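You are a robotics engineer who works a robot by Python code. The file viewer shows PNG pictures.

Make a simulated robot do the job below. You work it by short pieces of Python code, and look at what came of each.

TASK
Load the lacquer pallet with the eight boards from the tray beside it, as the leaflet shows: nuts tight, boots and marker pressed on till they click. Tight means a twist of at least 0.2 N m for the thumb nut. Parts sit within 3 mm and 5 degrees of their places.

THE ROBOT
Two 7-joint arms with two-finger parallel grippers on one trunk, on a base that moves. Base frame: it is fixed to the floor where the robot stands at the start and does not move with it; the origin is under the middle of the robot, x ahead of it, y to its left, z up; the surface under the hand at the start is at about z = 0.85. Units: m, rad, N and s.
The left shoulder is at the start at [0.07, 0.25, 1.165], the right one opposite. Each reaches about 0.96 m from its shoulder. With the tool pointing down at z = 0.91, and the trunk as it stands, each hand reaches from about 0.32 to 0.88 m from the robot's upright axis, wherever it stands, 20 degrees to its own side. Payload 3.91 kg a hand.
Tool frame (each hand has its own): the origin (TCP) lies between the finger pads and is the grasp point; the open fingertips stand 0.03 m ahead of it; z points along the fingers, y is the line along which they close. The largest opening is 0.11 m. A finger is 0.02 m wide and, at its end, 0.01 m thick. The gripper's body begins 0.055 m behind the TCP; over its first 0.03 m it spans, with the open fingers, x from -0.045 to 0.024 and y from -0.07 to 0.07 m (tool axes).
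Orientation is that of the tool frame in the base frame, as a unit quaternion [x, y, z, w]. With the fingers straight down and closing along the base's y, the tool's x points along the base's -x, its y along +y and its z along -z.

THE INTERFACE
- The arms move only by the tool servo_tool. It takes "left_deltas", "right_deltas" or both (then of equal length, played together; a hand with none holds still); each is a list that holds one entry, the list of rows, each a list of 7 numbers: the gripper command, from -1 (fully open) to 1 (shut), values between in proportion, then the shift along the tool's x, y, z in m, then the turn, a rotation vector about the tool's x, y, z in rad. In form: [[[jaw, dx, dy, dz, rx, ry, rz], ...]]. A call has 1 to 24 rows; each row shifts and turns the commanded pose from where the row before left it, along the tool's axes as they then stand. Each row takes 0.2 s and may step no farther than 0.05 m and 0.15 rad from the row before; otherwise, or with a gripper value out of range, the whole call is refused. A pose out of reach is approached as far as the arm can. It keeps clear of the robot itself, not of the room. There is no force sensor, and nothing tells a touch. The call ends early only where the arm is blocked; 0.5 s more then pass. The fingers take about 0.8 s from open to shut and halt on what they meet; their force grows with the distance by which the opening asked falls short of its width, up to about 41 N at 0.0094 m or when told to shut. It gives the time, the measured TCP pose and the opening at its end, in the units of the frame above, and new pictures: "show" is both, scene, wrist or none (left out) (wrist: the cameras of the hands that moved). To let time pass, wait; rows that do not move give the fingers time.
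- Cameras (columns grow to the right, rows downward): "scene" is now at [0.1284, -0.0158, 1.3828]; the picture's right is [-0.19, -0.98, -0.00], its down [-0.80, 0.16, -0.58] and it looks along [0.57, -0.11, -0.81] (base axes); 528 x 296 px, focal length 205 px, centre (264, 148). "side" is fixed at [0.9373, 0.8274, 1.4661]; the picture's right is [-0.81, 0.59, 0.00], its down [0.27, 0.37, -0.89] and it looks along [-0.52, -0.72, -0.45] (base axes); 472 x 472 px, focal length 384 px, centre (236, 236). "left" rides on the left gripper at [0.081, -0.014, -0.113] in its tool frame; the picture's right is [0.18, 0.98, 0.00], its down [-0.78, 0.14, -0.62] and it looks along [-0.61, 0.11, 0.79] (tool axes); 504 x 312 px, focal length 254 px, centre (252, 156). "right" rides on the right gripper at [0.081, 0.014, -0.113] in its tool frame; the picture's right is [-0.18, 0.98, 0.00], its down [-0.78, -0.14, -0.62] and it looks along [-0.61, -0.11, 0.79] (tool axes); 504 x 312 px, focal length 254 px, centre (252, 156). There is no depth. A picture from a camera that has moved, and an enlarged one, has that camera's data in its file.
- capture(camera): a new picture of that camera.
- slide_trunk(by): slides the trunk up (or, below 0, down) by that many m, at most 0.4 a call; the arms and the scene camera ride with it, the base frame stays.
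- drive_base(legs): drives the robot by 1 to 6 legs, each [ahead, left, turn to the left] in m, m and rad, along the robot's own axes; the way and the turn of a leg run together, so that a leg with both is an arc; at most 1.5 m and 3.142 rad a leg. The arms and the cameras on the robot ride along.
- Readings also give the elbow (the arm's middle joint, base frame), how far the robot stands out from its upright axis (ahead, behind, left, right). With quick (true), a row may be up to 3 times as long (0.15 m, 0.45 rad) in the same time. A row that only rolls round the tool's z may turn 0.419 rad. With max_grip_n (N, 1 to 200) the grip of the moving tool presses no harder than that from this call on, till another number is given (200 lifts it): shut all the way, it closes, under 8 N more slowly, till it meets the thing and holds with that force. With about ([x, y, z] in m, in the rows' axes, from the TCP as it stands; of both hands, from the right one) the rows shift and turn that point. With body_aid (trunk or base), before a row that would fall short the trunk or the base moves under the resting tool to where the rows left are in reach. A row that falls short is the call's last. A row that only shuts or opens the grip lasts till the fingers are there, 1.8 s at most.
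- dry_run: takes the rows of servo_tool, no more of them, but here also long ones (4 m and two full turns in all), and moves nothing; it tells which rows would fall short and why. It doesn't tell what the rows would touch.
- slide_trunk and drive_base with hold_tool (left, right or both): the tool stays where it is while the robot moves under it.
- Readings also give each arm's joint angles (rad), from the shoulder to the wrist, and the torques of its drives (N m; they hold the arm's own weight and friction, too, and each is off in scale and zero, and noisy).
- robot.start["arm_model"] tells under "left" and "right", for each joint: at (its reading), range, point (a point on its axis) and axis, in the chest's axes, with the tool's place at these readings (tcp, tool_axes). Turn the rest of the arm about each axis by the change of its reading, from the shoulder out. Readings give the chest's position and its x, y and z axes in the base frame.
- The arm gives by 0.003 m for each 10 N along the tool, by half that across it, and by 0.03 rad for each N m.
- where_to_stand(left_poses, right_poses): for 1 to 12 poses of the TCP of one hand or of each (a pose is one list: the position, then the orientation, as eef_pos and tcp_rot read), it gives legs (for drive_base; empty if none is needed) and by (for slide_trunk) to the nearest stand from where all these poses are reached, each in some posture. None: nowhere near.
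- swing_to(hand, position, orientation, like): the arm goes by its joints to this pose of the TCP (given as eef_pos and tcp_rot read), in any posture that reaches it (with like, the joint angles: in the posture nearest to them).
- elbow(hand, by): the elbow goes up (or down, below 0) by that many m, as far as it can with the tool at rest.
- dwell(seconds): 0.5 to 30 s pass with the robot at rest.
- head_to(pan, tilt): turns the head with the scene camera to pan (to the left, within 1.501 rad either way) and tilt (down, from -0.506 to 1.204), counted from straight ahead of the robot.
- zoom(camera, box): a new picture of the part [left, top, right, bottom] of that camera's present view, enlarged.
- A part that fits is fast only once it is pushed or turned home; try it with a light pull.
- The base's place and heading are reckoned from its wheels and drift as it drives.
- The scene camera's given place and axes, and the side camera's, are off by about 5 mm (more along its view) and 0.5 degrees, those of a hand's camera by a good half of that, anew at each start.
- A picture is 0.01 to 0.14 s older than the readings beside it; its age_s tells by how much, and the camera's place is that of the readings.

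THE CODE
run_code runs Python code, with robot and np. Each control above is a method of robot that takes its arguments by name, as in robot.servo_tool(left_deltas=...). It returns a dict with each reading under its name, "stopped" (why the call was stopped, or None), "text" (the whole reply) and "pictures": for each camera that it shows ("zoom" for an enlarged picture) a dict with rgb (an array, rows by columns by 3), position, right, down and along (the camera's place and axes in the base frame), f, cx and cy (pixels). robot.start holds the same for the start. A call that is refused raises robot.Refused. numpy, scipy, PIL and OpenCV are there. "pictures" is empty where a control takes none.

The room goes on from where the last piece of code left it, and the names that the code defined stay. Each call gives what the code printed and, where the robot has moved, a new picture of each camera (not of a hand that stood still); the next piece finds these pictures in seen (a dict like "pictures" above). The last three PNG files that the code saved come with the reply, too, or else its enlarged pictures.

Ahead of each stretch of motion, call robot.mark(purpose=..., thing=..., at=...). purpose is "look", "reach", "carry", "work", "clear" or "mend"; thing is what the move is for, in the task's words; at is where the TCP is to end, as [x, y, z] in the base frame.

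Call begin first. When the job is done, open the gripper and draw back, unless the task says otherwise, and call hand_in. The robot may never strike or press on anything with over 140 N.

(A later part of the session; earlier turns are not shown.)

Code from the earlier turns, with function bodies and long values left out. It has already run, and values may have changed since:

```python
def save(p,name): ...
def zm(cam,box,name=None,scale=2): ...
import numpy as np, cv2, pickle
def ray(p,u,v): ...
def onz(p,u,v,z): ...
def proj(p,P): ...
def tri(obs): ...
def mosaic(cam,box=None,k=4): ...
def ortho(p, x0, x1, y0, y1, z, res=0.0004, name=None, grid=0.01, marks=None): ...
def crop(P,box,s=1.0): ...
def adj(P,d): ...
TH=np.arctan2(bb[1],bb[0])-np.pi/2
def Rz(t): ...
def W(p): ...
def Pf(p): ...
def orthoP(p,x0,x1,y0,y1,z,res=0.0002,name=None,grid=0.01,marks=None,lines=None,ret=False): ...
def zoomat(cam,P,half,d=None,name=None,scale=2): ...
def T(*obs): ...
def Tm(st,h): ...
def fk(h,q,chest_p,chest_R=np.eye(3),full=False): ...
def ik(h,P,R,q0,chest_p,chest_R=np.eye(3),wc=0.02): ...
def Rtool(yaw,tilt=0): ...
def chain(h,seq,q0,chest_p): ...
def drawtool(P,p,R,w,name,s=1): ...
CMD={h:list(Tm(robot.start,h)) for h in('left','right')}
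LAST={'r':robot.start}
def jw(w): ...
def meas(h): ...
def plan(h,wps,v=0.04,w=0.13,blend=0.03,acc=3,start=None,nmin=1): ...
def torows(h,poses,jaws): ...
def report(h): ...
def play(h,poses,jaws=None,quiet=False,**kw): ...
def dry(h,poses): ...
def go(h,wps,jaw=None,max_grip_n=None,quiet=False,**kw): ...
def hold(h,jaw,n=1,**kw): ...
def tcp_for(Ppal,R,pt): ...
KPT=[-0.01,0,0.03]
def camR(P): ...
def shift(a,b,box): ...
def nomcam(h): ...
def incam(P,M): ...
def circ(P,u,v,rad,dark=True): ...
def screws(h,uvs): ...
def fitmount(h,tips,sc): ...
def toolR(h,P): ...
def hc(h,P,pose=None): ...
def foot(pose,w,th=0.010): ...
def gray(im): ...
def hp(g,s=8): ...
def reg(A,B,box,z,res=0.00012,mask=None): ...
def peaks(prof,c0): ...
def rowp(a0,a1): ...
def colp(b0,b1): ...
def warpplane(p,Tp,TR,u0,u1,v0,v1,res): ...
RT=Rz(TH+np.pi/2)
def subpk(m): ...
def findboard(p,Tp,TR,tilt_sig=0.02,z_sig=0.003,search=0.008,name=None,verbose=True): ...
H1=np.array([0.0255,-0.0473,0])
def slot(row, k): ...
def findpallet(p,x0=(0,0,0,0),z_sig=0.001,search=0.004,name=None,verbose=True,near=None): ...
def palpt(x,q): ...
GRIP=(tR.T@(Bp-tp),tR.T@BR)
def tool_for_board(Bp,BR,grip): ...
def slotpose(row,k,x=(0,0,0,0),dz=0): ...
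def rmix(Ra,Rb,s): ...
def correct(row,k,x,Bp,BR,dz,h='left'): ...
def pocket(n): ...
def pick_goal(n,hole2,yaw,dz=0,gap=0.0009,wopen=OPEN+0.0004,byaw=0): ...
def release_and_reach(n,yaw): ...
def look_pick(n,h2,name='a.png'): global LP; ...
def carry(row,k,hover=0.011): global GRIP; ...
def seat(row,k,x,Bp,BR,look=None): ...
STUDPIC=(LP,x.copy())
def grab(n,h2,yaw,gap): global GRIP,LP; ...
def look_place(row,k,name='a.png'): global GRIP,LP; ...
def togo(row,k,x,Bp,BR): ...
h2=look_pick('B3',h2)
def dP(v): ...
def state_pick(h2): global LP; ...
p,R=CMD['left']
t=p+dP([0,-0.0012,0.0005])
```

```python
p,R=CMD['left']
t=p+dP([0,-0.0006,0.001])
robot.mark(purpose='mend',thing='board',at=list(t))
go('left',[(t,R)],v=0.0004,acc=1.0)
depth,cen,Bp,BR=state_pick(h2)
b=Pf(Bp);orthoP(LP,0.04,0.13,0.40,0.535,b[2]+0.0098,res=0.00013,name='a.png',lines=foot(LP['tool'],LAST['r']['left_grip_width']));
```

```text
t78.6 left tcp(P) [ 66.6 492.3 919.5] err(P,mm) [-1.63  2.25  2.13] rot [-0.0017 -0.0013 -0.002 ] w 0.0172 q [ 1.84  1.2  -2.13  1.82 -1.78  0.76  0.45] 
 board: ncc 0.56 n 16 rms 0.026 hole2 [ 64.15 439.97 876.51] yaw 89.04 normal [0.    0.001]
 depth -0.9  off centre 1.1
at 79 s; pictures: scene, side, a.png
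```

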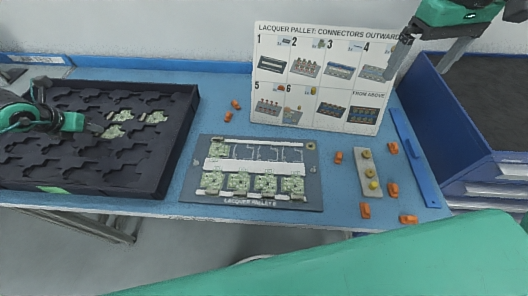

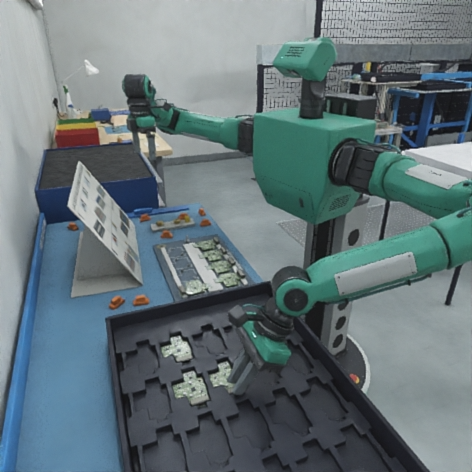

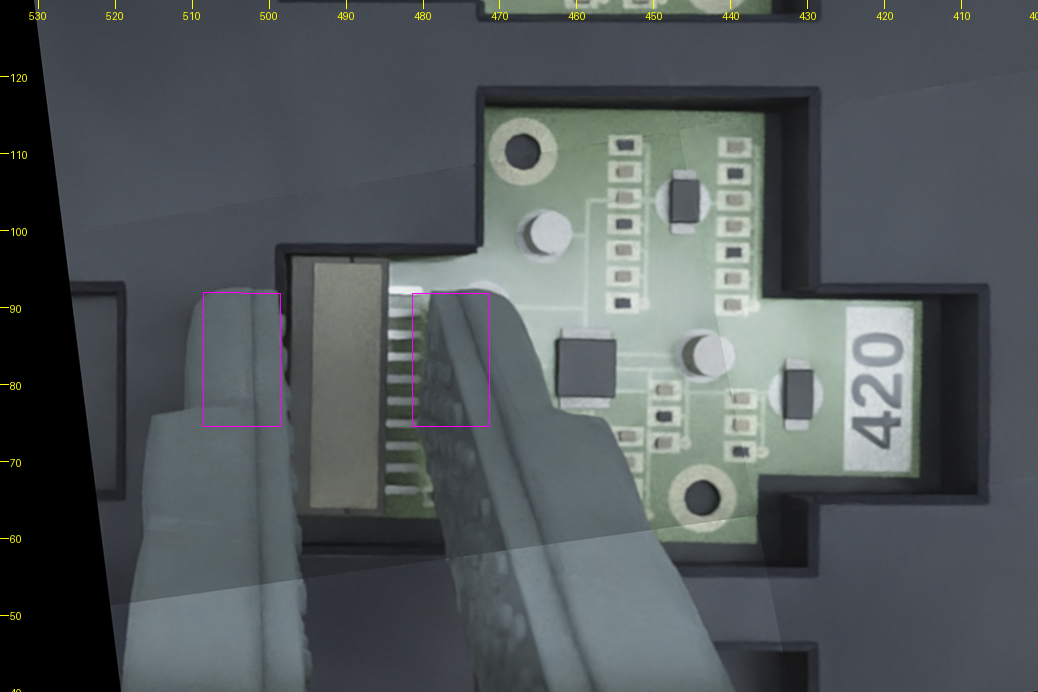

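```python
p,R=CMD['left']
t=p+dP([0,0,0.001])
robot.mark(purpose='mend',thing='board',at=list(t))
go('left',[(t,R)],v=0.0005,acc=1.0)
depth,cen,Bp,BR=state_pick(h2)
b=Pf(Bp);orthoP(LP,0.04,0.13,0.40,0.535,b[2]+0.0098,res=0.00013,name='a.png',lines=foot(LP['tool'],LAST['r']['left_grip_width']));
print(LAST['r']['left_joint torques'])
```

```text
t79.3 left tcp(P) [ 66.6 492.3 919.5] err(P,mm) [-1.63  2.25  1.13] rot [-0.0017 -0.0013 -0.002 ] w 0.0172 q [ 1.84  1.2  -2.13  1.82 -1.78  0.76  0.45] 
 board: ncc 0.60 n 16 rms 0.026 hole2 [ 64.16 439.96 877.47] yaw 89.04 normal [0.    0.001]
 depth -0.9  off centre 1.1
[7.71, -4.02, 6.3, 0.82, 0.24, -0.64, -0.09]
at 79 s; pictures: scene, side, a.png
```

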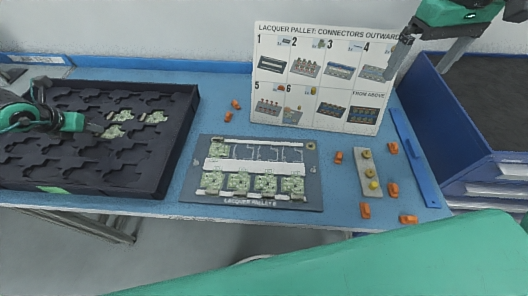

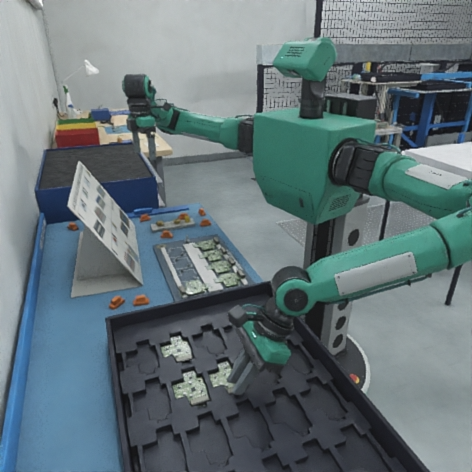

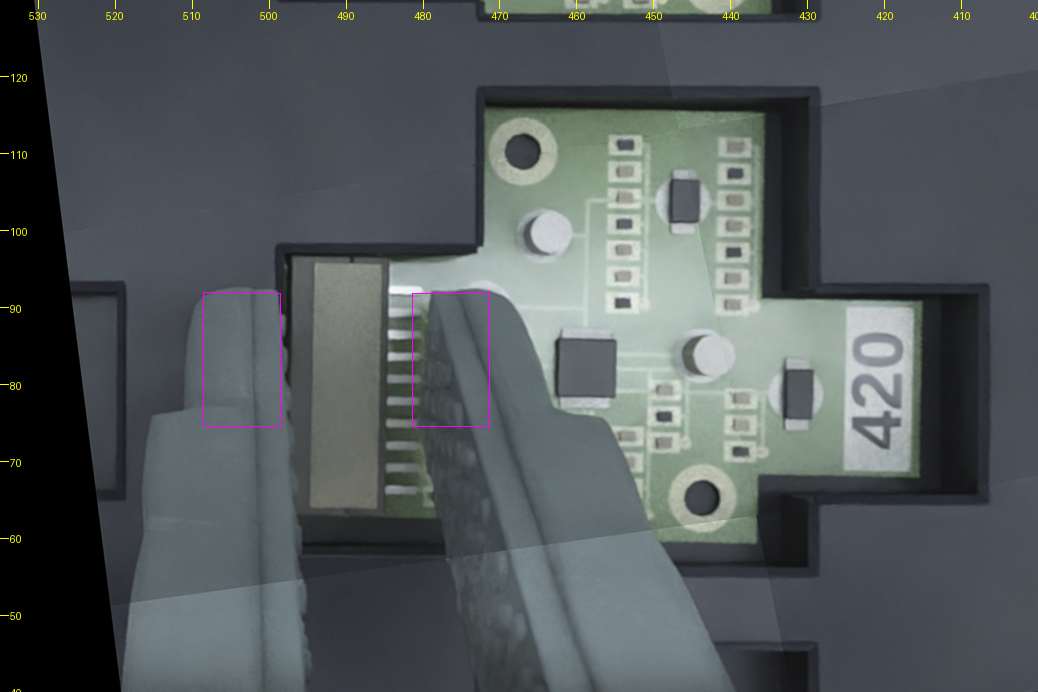

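```python
p,R=CMD['left']
t=p+dP([0,0.0004,-0.0045])
robot.mark(purpose='mend',thing='board',at=list(t))
ps=plan('left',[(p+dP([0,0.0004,0.004]),R)],v=0.003,acc=1)
ps+=plan('left',[(t,R)],v=0.002,acc=1.5,start=ps[-1])
play('left',ps)
depth,cen,Bp,BR=state_pick(h2)
b=Pf(Bp);orthoP(LP,0.04,0.13,0.40,0.535,b[2]+0.0098,res=0.00013,name='a.png',lines=foot(LP['tool'],LAST['r']['left_grip_width']));
```

```text
t81.4 left tcp(P) [ 67.1 491.8 912.7] err(P,mm) [-1.09  1.38 -1.17] rot [-0.0056  0.0026 -0.0048] w 0.0170 q [ 1.83  1.2  -2.13  1.81 -1.78  0.75  0.44] 
 board: ncc 0.63 n 16 rms 0.021 hole2 [ 63.77 440.36 877.6 ] yaw 89.09 normal [0.    0.001]
 depth 3.7  off centre 1.2
at 81 s; pictures: scene, left, side, a.png
```

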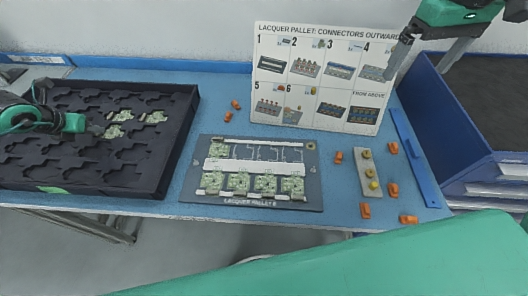

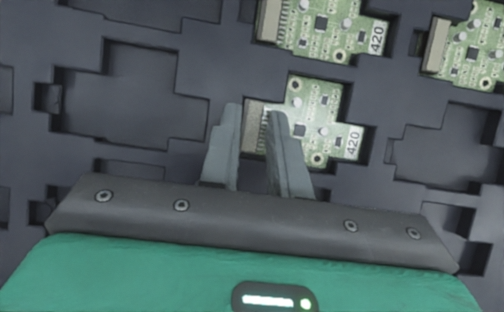

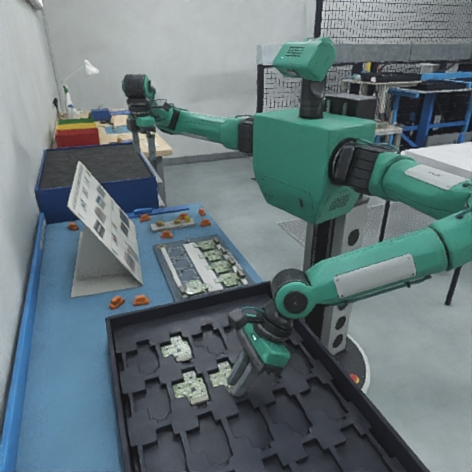

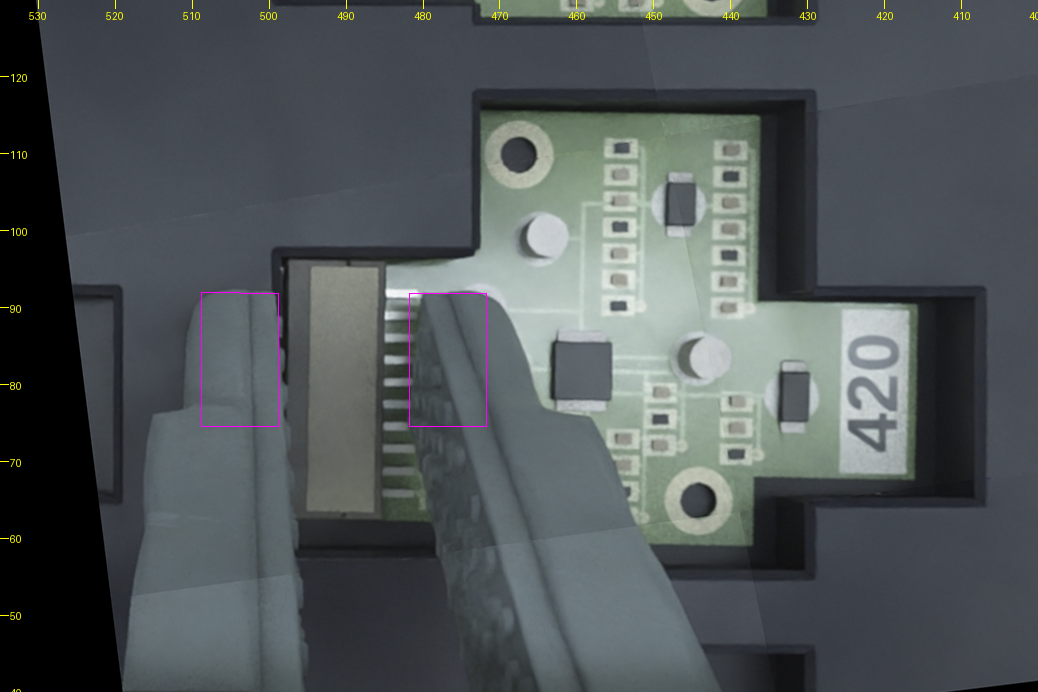

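```python
def closeon(h2):
    global GRIP
    depth,cen,Bp,BR=state_pick(h2)
    assert depth>0.004,'not deep enough'
    p,R=LP['tool']
    hold('left',1.0,max_grip_n=20,quiet=True)
    w=LAST['r']['left_grip_width'];print(' width',w);assert 0.0105<w<0.0135
    GRIP=(R.T@(Bp-p-dP([0,cen,0])),R.T@RT)
p,R=CMD['left'];t=p+[0,0,-0.002]
robot.mark(purpose='reach',thing='board',at=list(t))
go('left',[(t,R)],v=0.002,acc=1)
closeon(Pf(Bp))
x,Bp,BR=carry('F',1)
```

```text
t82.1 left tcp(P) [ 67.3 490.9 911.7] err(P,mm) [-0.92  0.39 -0.17] rot [-0.0056  0.0026 -0.0048] w 0.0170 q [ 1.83  1.2  -2.13  1.81 -1.78  0.75  0.44] 
 board: ncc 0.62 n 17 rms 0.024 hole2 [ 64.01 440.24 876.65] yaw 89.06 normal [0. 0.]
 depth 4.8  off centre 1.0
 width 0.012
22 every row is in reach
t88.3 left tcp(P) [ 87.9  55.8 913.3] err(P,mm) [-2.38  0.48  1.68] rot [ 0.0002 -0.0003  0.0002] w 0.0119 q [ 1.64  0.47 -1.88  1.76 -1.21  0.86 -0.74] 
 board: ncc 0.71 n 19 rms 0.022 hole2 [ 38.78  58.98 876.92] yaw -0.28 normal [ 0.004 -0.003]
 pallet: n 71 inl 63 (a-lines 32) med 0.044 da,db [ 1.26 -1.64] yaw -0.13 dz -0.32
 to go: hole2 [  0.16   0.1  -10.64] hole1 [  0.28   0.16 -10.39]; cam given-cmd [-3.3  1.2  2.1]
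at 88 s; pictures: scene, left, side, a.png
```

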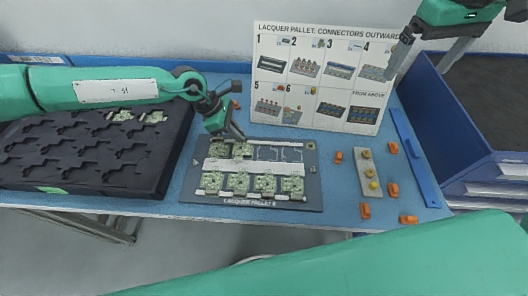

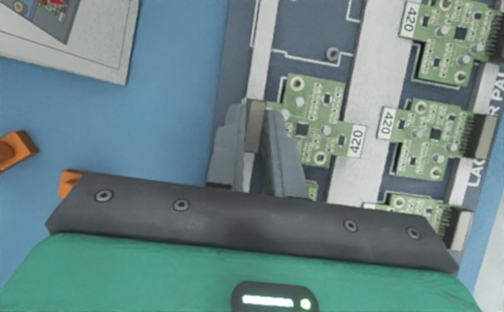

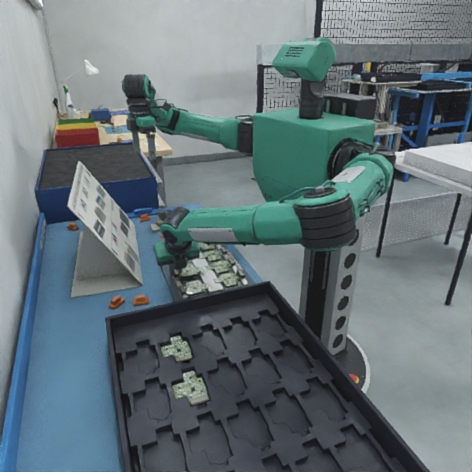

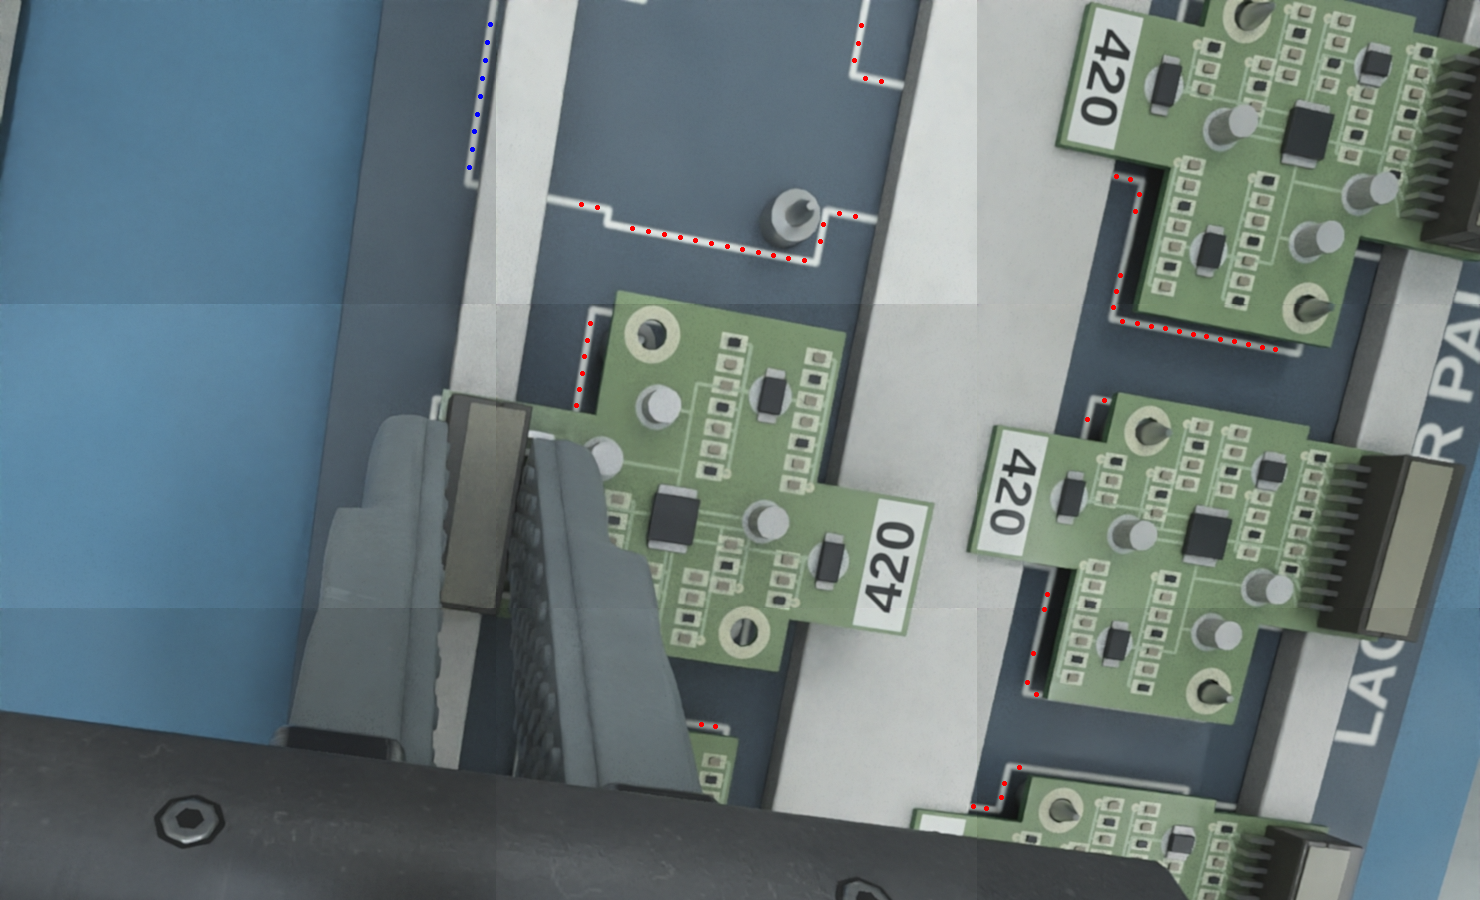

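```python
ok,x,Bp,BR=seat('F',1,x,Bp,BR)
if ok:
    TOFF=np.array([0.0022,-0.0042]);h2=release_and_reach('B4',180)
```

```text
t89.7 left tcp(P) [ 88.6  56.  903.6] err(P,mm) [-1.87  0.44  2.5 ] rot [ 0.0002 -0.0003 -0.0024] w 0.0119 q [ 1.62  0.47 -1.89  1.76 -1.22  0.85 -0.74] 
 board: ncc 0.72 n 19 rms 0.024 hole2 [ 38.95  59.19 866.43] yaw -0.27 normal [ 0.004 -0.003]
 pallet: n 73 inl 74 (a-lines 33) med 0.038 da,db [ 1.44 -1.4 ] yaw -0.14 dz -1.29
 to go: hole2 [ 0.19  0.12 -1.12] hole1 [ 0.29  0.17 -0.88]; cam given-cmd [-4.6  1.5  2.6]
 seated True
18 every row is in reach
t94.5 left tcp(P) [138.3 490.2 931.2] err(P,mm) [-2.39  0.27  0.22] rot [-0.0004 -0.0006  0.0007] w 0.0173 q [ 1.86  1.02 -2.16  1.62 -1.63  0.72  0.39] 
 board: ncc 0.72 n 16 rms 0.023 hole2 [136.75 439.25 877.41] yaw 90.06 normal [0.    0.001]
 cam given-cmd [-3.2 -0.7 -0.2]
at 94 s; pictures: scene, left, side, b.png, a.png
```

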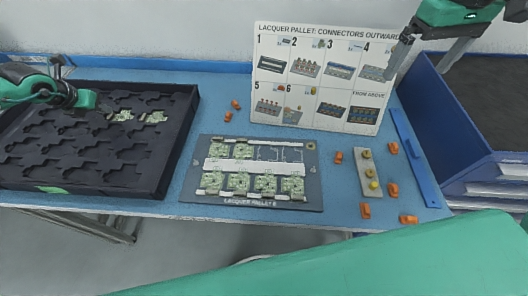

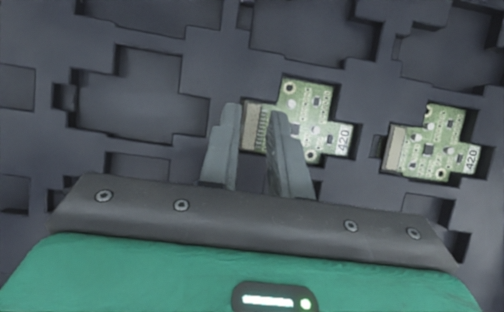

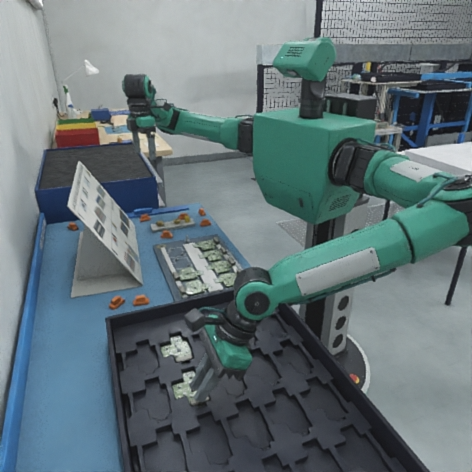

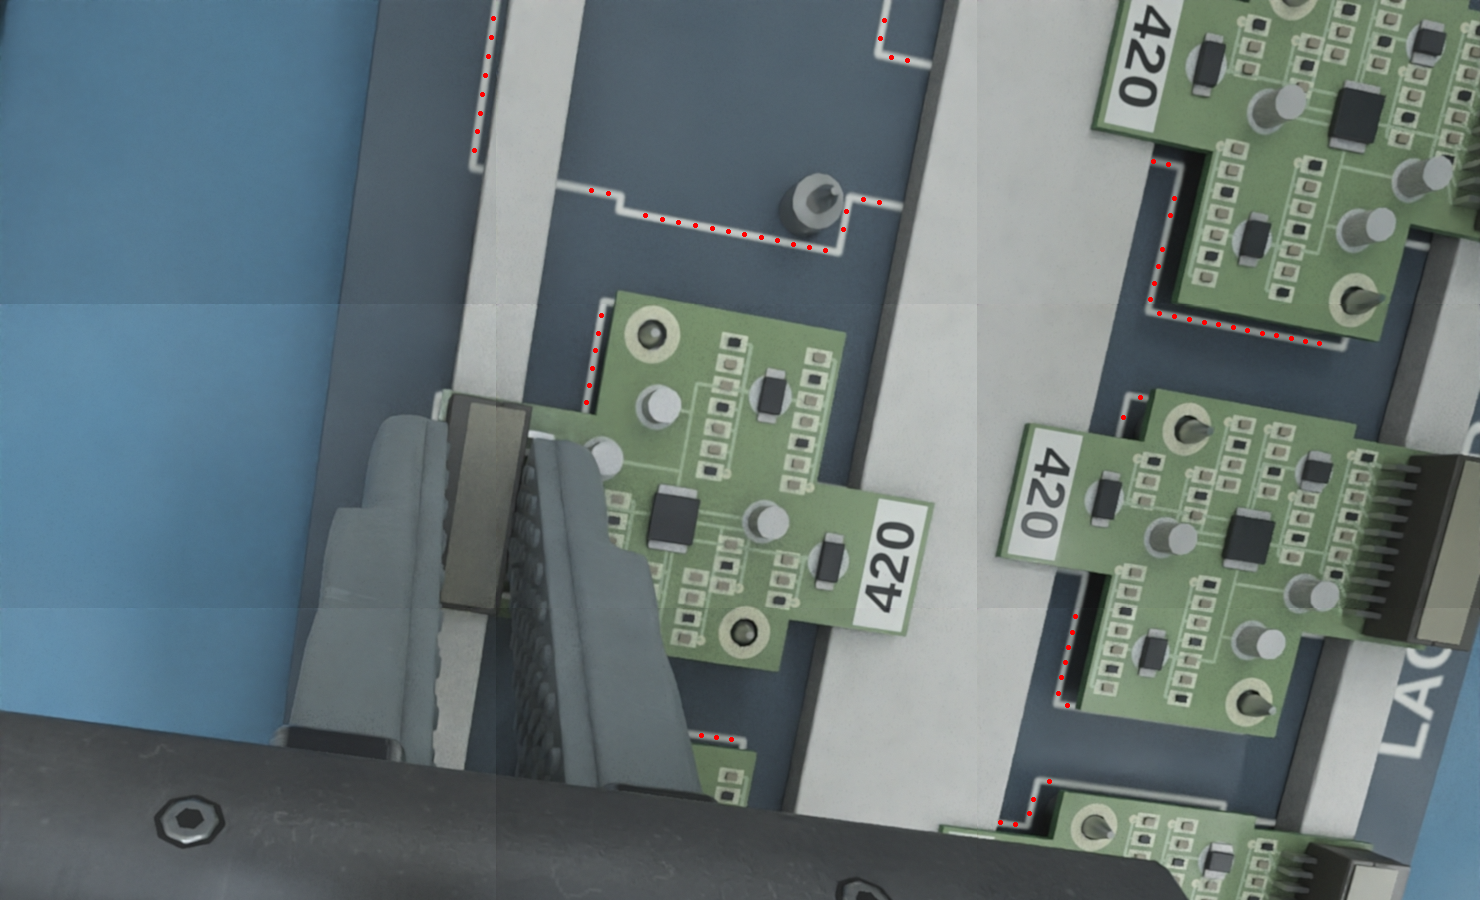

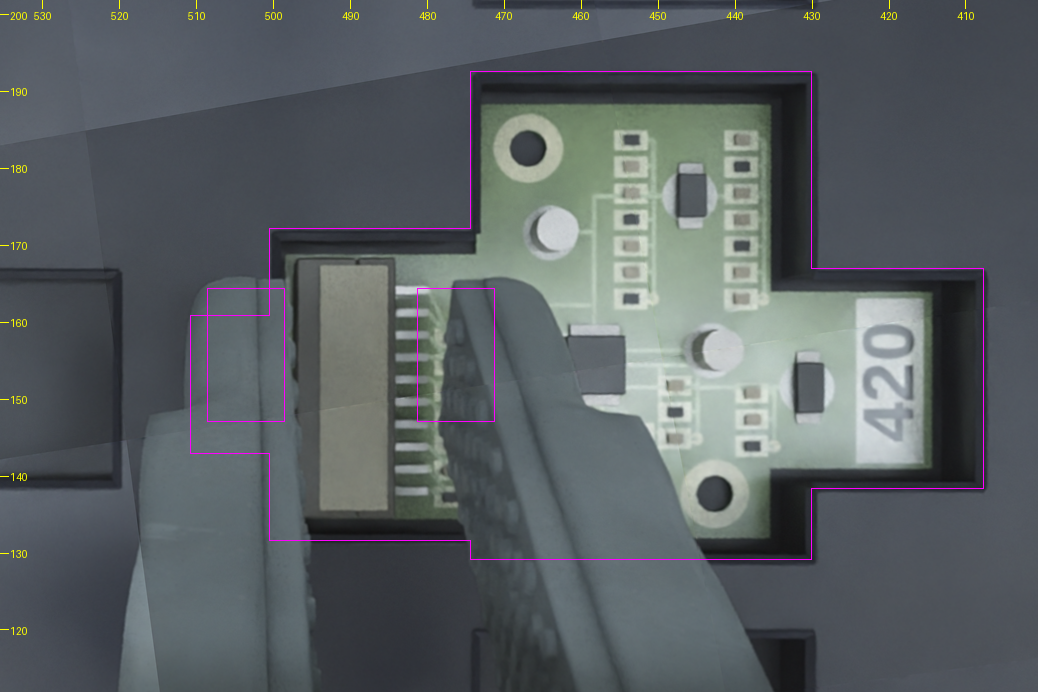

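```python
def descend(n,h2,yaw,gap):
    tp,tR=pick_goal(n,h2,yaw,gap=gap,wopen=LAST['r']['left_grip_width'])
    robot.mark(purpose='reach',thing='board',at=list(tp))
    go('left',[(tp+[0,0,0.013],tR),(tp,tR)],v=0.0035,blend=0.002,acc=1.5)
XP=np.array([0.0014,-0.0014,-0.0025,-0.0012])
descend('B4',h2,180,0.0017)
closeon(h2)
x,Bp,BR=carry('F',2)
```

```text
t96.3 left tcp(P) [140. 491. 913.] err(P,mm) [-1.83  1.13  1.61] rot [ 0.0002 -0.0011 -0.0015] w 0.0174 q [ 1.82  1.   -2.16  1.61 -1.66  0.69  0.4 ] 
 board: ncc 0.74 n 16 rms 0.022 hole2 [136.35 439.18 876.74] yaw 90.08 normal [-0.     0.001]
 depth 5.3  off centre 0.4
 width 0.0119
22 every row is in reach
t102.2 left tcp(P) [ 88.1 -21.6 913.3] err(P,mm) [-1.91 -1.05  2.25] rot [-0.0039 -0.0058 -0.    ] w 0.0118 q [ 1.64  0.31 -1.89  1.74 -1.26  0.8  -0.58] 
 board: ncc 0.72 n 19 rms 0.026 hole2 [ 38.82 -15.14 876.02] yaw -0.13 normal [-0.002  0.003]
 pallet: n 78 inl 75 (a-lines 43) med 0.037 da,db [ 2.34 -1.24] yaw -0.15 dz -1.67
 to go: hole2 [  1.03   0.4  -11.09] hole1 [  1.01   0.39 -11.29]; cam given-cmd [-5.1  0.2  3.4]
at 102 s; pictures: scene, left, side, a.png
```

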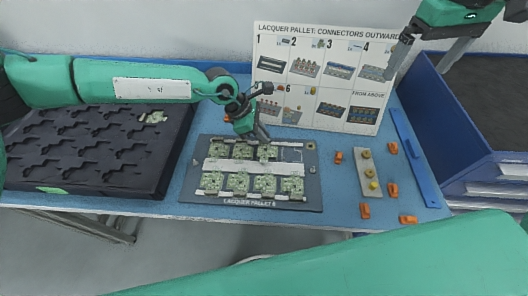

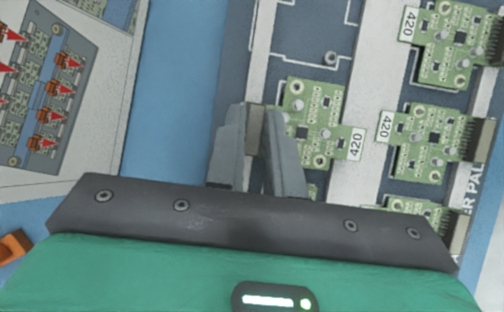

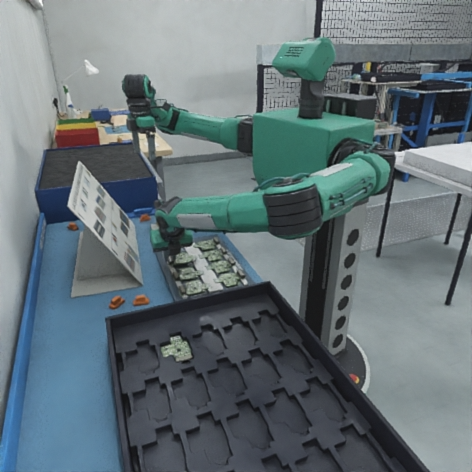

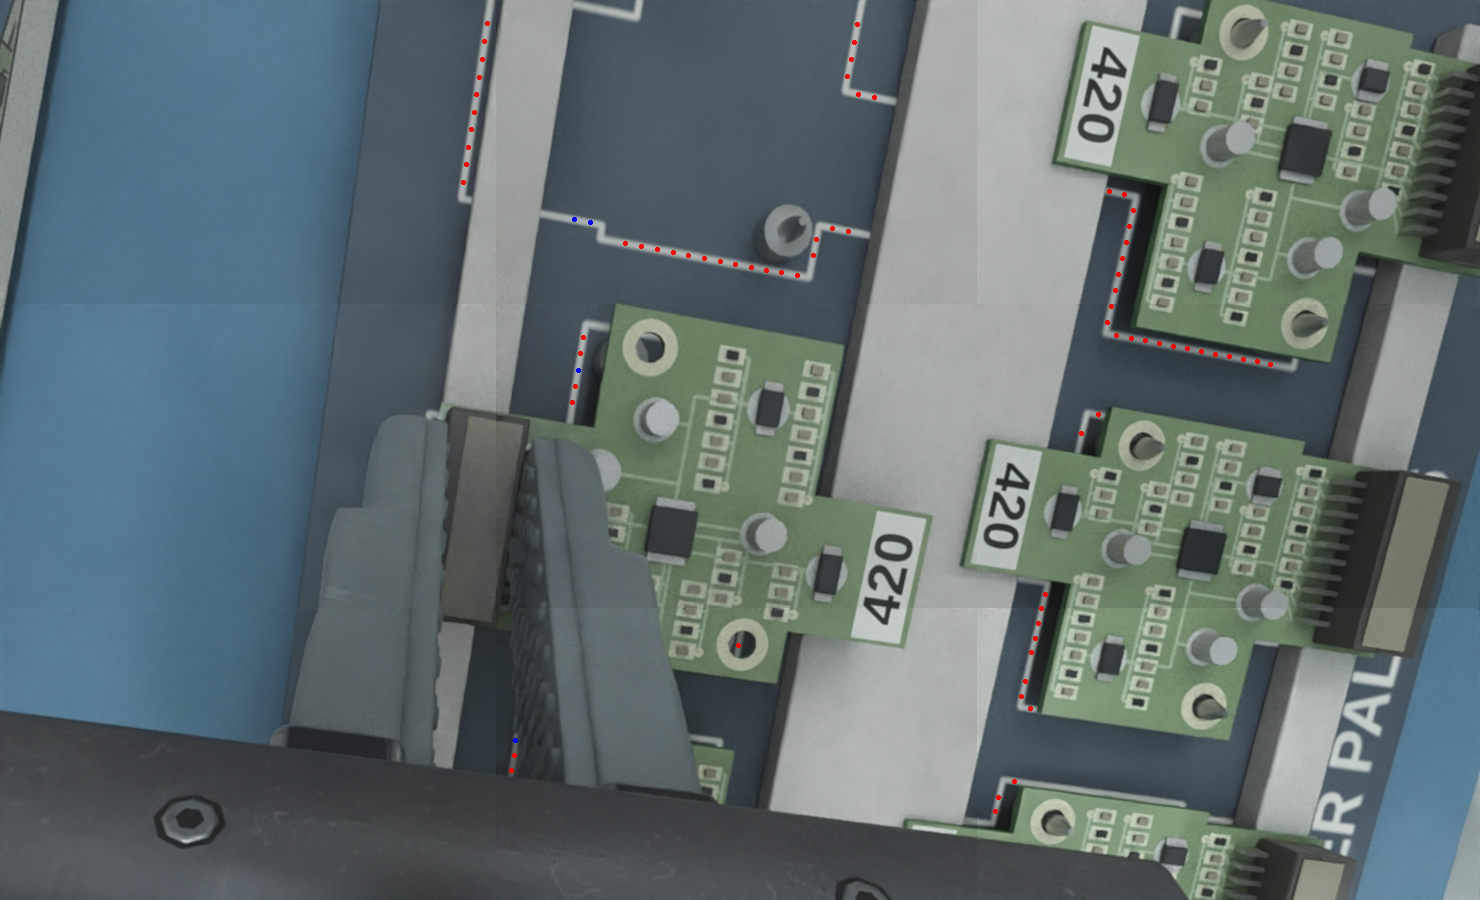

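```python
ok,x,Bp,BR=seat('F',2,x,Bp,BR)
if ok:
    TOFF=np.array([0.0022,-0.0040]);h2=release_and_reach('A4',180)
```

```text
t103.4 left tcp(P) [ 88.5 -20.7 902.7] err(P,mm) [-2.57 -0.5   2.84] rot [-0.0027 -0.0043 -0.    ] w 0.0118 q [ 1.63  0.31 -1.9   1.72 -1.27  0.79 -0.59] 
 board: ncc 0.72 n 19 rms 0.030 hole2 [ 39.78 -14.72 864.92] yaw -0.18 normal [-0.     0.003]
 pallet: n 66 inl 65 (a-lines 29) med 0.036 da,db [ 1.99 -0.95] yaw -0.21 dz -1.72
 to go: hole2 [-0.29  0.23 -0.05] hole1 [-0.31  0.22 -0.21]; cam given-cmd [-3.9  0.5  2.8]
 seated True
18 every row is in reach
t107.9 left tcp(P) [139.3 379.7 931.2] err(P,mm) [-1.39  0.7   0.22] rot [-0.0061  0.0025 -0.0029] w 0.0168 q [ 1.88  0.9  -2.17  1.8  -1.84  0.77  0.78] 
 board: ncc 0.71 n 16 rms 0.024 hole2 [136.99 327.35 877.35] yaw 90.04 normal [-0. -0.]
 cam given-cmd [-2.2  0.   1. ]
at 108 s; pictures: scene, left, side, b.png, a.png
```

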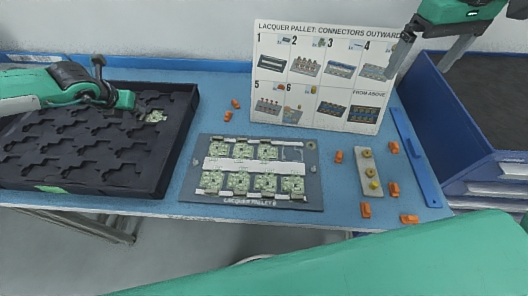

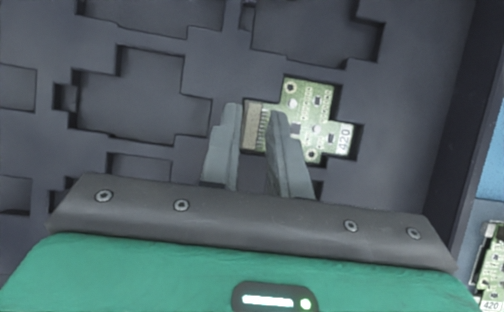

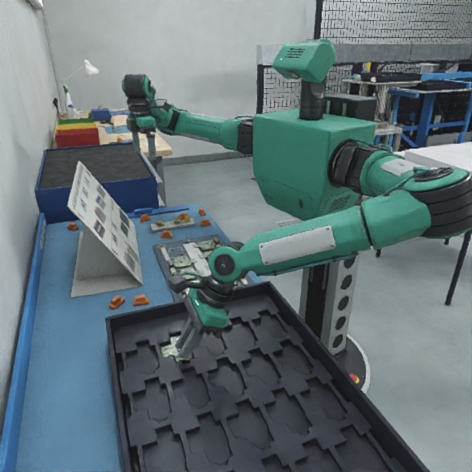

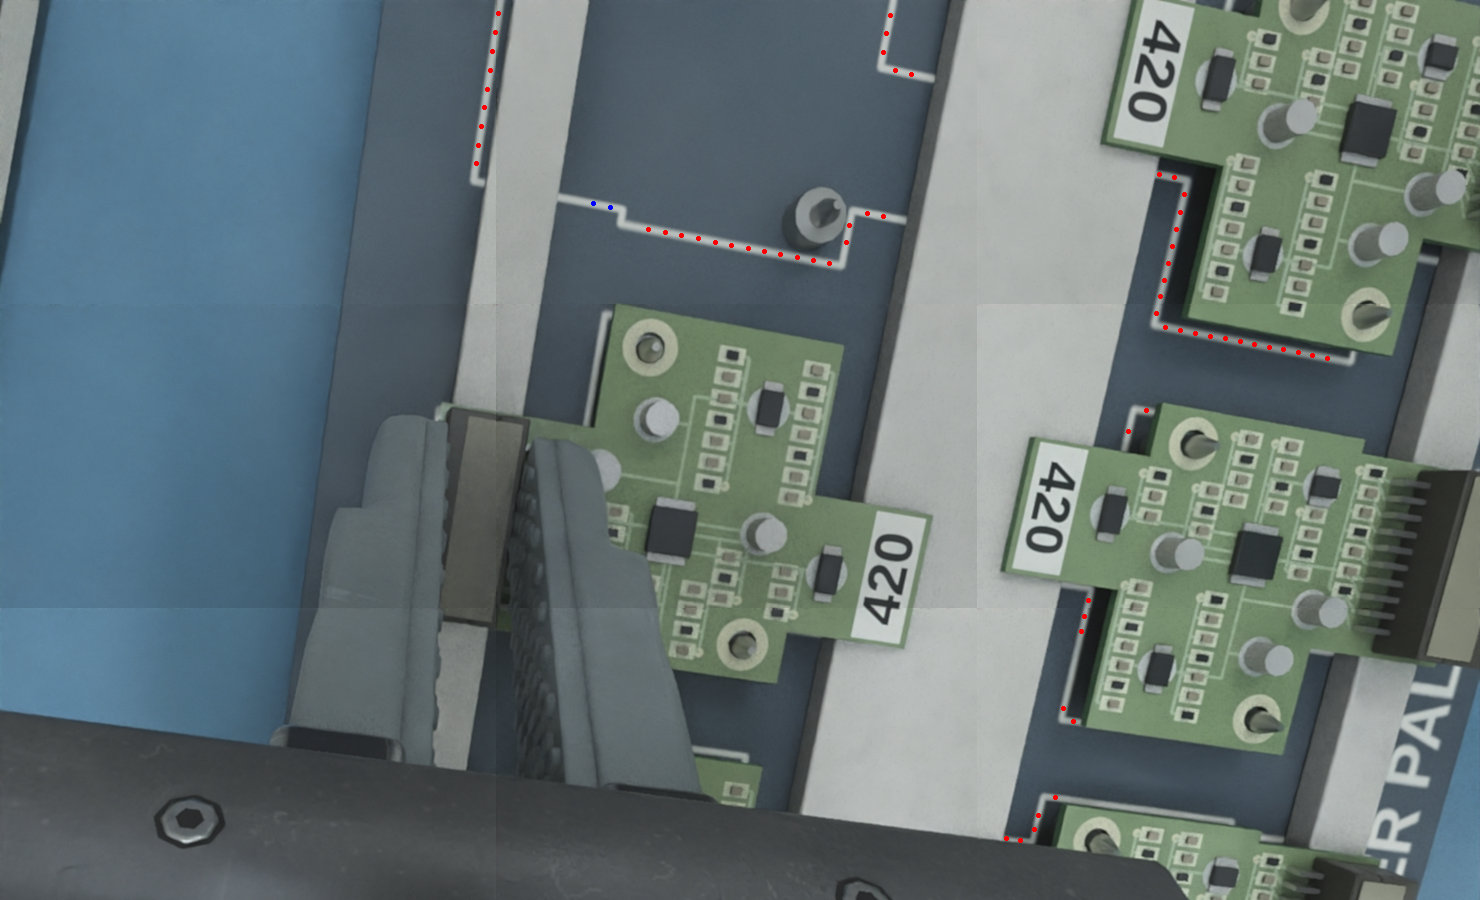

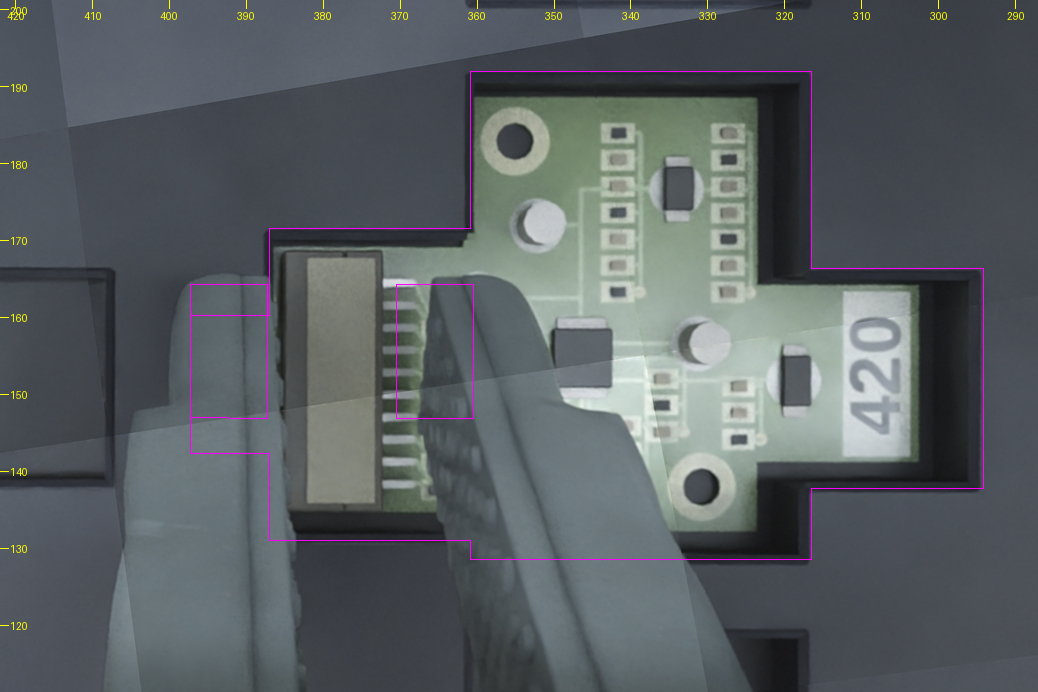

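```python
wo=LAST['r']['left_grip_width']
tp,tR=pick_goal('A4',h2,180,gap=0.0009,wopen=wo,dz=0.0095)
robot.mark(purpose='reach',thing='board',at=list(tp-[0,0,0.0095]))
go('left',[(tp+[0,0,0.004],tR),(tp,tR)],v=0.0035,blend=0.001,acc=1.5)
depth,cen,Bp,BR=state_pick(h2);gap=wo/2-0.0065-cen;print('gap',gap)
if abs(gap-0.0009)<0.0006:
    h2=Pf(Bp);p,R=CMD['left']
    go('left',[(p+[0,0,-(0.006-depth)],R)],v=0.0025,acc=1.5)
    closeon(h2)
    XP=np.array([0.002,-0.001,-0.003,-0.0016])
    x,Bp,BR=carry('F',3)
```

```text
t109.2 left tcp(P) [139.6 378.7 920.6] err(P,mm) [-1.58  1.24 -0.23] rot [-0.0061  0.0025 -0.0029] w 0.0168 q [ 1.86  0.9  -2.17  1.8  -1.86  0.76  0.8 ] 
 board: ncc 0.72 n 16 rms 0.025 hole2 [136.69 327.45 877.35] yaw 89.98 normal [-0.     0.001]
 depth -3.5  off centre 1.3
gap 0.0005503188206012347
t110.6 left tcp(P) [140.3 377.  913.5] err(P,mm) [-0.92 -0.45  2.16] rot [-0.0042  0.0027 -0.0024] w 0.0168 q [ 1.85  0.88 -2.18  1.79 -1.88  0.74  0.82] 
 board: ncc 0.74 n 16 rms 0.027 hole2 [136.57 327.85 876.45] yaw 90.08 normal [-0.     0.001]
 depth 5.1  off centre 1.8
 width 0.012
22 every row is in reach
t116.9 left tcp(P) [ 89.6 -92.1 912.9] err(P,mm) [-0.99  1.43  2.01] rot [ 0.0013 -0.0021  0.0013] w 0.0119 q [ 1.63  0.15 -1.86  1.65 -1.29  0.81 -0.48] 
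 board: ncc 0.74 n 19 rms 0.026 hole2 [ 39.14 -88.36 875.82] yaw -0.20 normal [ 0.001 -0.004]
 pallet: n 20 inl 21 (a-lines 17) med 0.018 da,db [ 0.98 -2.56] yaw -0.22 dz -1.91
 to go: hole2 [ -0.95  -1.94 -11.13] hole1 [ -0.96  -1.95 -10.94]; cam given-cmd [-2.9  0.9  4.5]
at 117 s; pictures: scene, left, side, a.png
```

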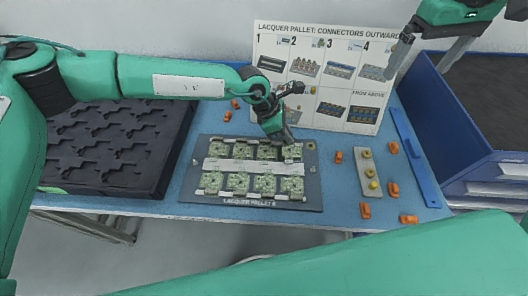

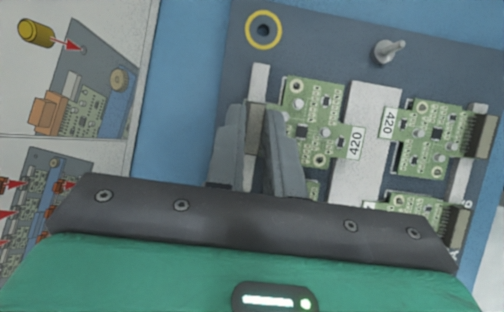

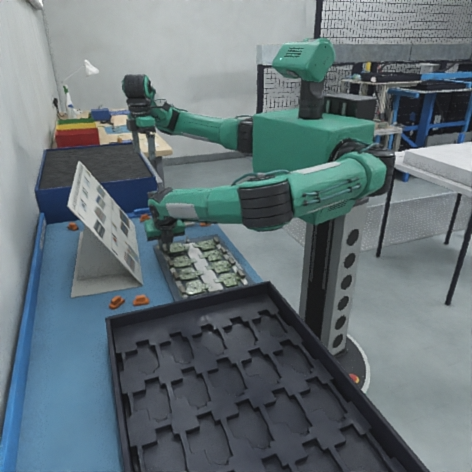

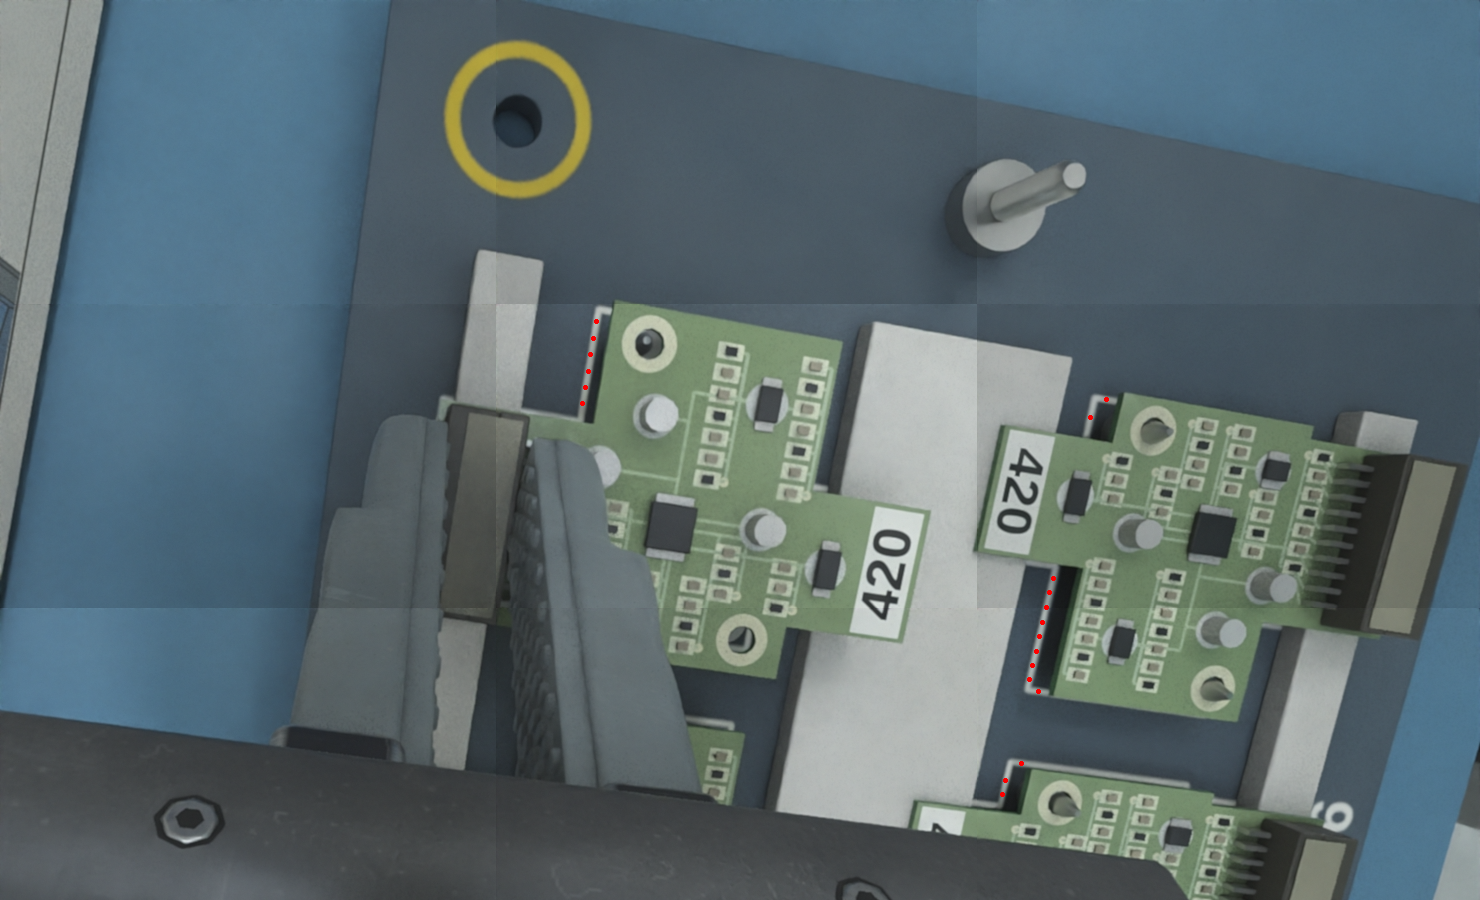

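```python
def inpal(q,x): return np.round((Pf(q)-[x[0],x[1],x[3]])@Rz(x[2])*1000,2)
print('pin tip',inpal(onz(LP,647,341,0.8715+x[3]),x),'model',slot('F',3)[0]+H1)
u,v=circ(LP,517,121,34);print('mhole',inpal(onz(LP,u,v,0.859+x[3]),x))
print('ring',inpal(onz(LP,518,119.5,0.859+x[3]),x))
SP,xs=STUDPIC
def rayp(P,u,v,x):
    o,d=ray(P,u,v);f=lambda q:(Pf(q)-[x[0],x[1],x[3]])@Rz(x[2])
    return f(o),f(o+d)-f(o)
def tri2(rs):
    A=np.zeros((3,3));b=np.zeros(3)
    for o,d in rs: M=np.eye(3)-np.outer(d,d);A+=M;b+=M@o
    X=np.linalg.solve(A,b);return np.round(X*1000,2),[round(np.linalg.norm(np.cross(X-o,d))*1000,2) for o,d in rs]
print('stud top',tri2([rayp(LP,1074,176,x),rayp(SP,424,15,xs)]))
print('collar top',tri2([rayp(LP,1004,206,x),rayp(SP,476,62,xs)]))
print('collar dia',np.linalg.norm(onz(SP,426,62,0.8665+xs[3])-onz(SP,527,64,0.8665+xs[3])),'stud dia',np.linalg.norm(onz(SP,428,45,0.88+xs[3])-onz(SP,455,22,0.88+xs[3])),'mhole dia',np.linalg.norm(onz(LP,493,121,0.859+x[3])-onz(LP,542,121,0.859+x[3])))
```

```text
pin tip [  63.14 -134.43  871.5 ] model [ 0.063  -0.1349  0.8666]
mhole [  90.12 -170.09  859.  ]
ring [  90.11 -170.29  859.  ]
stud top (array([   0.21, -170.36,  883.78]), [np.float64(0.22), np.float64(0.22)])
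collar top (array([   0.12, -170.37,  864.77]), [np.float64(0.26), np.float64(0.26)])
collar dia 0.015923763427901187 stud dia 0.005336052655777197 mhole dia 0.008807345357832166
at 117 s; pictures: none, as the robot has not moved
```

```python
ok,x,Bp,BR=seat('F',3,x+[0.0002,0.0003,0,0],Bp,BR)
```

```text
t118.4 left tcp(P) [ 89.7 -94.3 901.6] err(P,mm) [-0.18  0.93  1.75] rot [ 0.0021 -0.001  -0.0003] w 0.0119 q [ 1.61  0.14 -1.87  1.64 -1.3   0.8  -0.48] 
 board: ncc 0.72 n 19 rms 0.027 hole2 [ 38.31 -89.99 864.79] yaw -0.18 normal [ 0.004 -0.004]
 pallet: n 18 inl 19 (a-lines 15) med 0.021 da,db [ 1.48 -2.25] yaw -0.11 dz -0.87
 to go: hole2 [0.56 0.08 0.93] hole1 [0.62 0.11 1.24]; cam given-cmd [-3.1  2.5  2.7]
 seated True
at 118 s; pictures: scene, left, side, b.png
```

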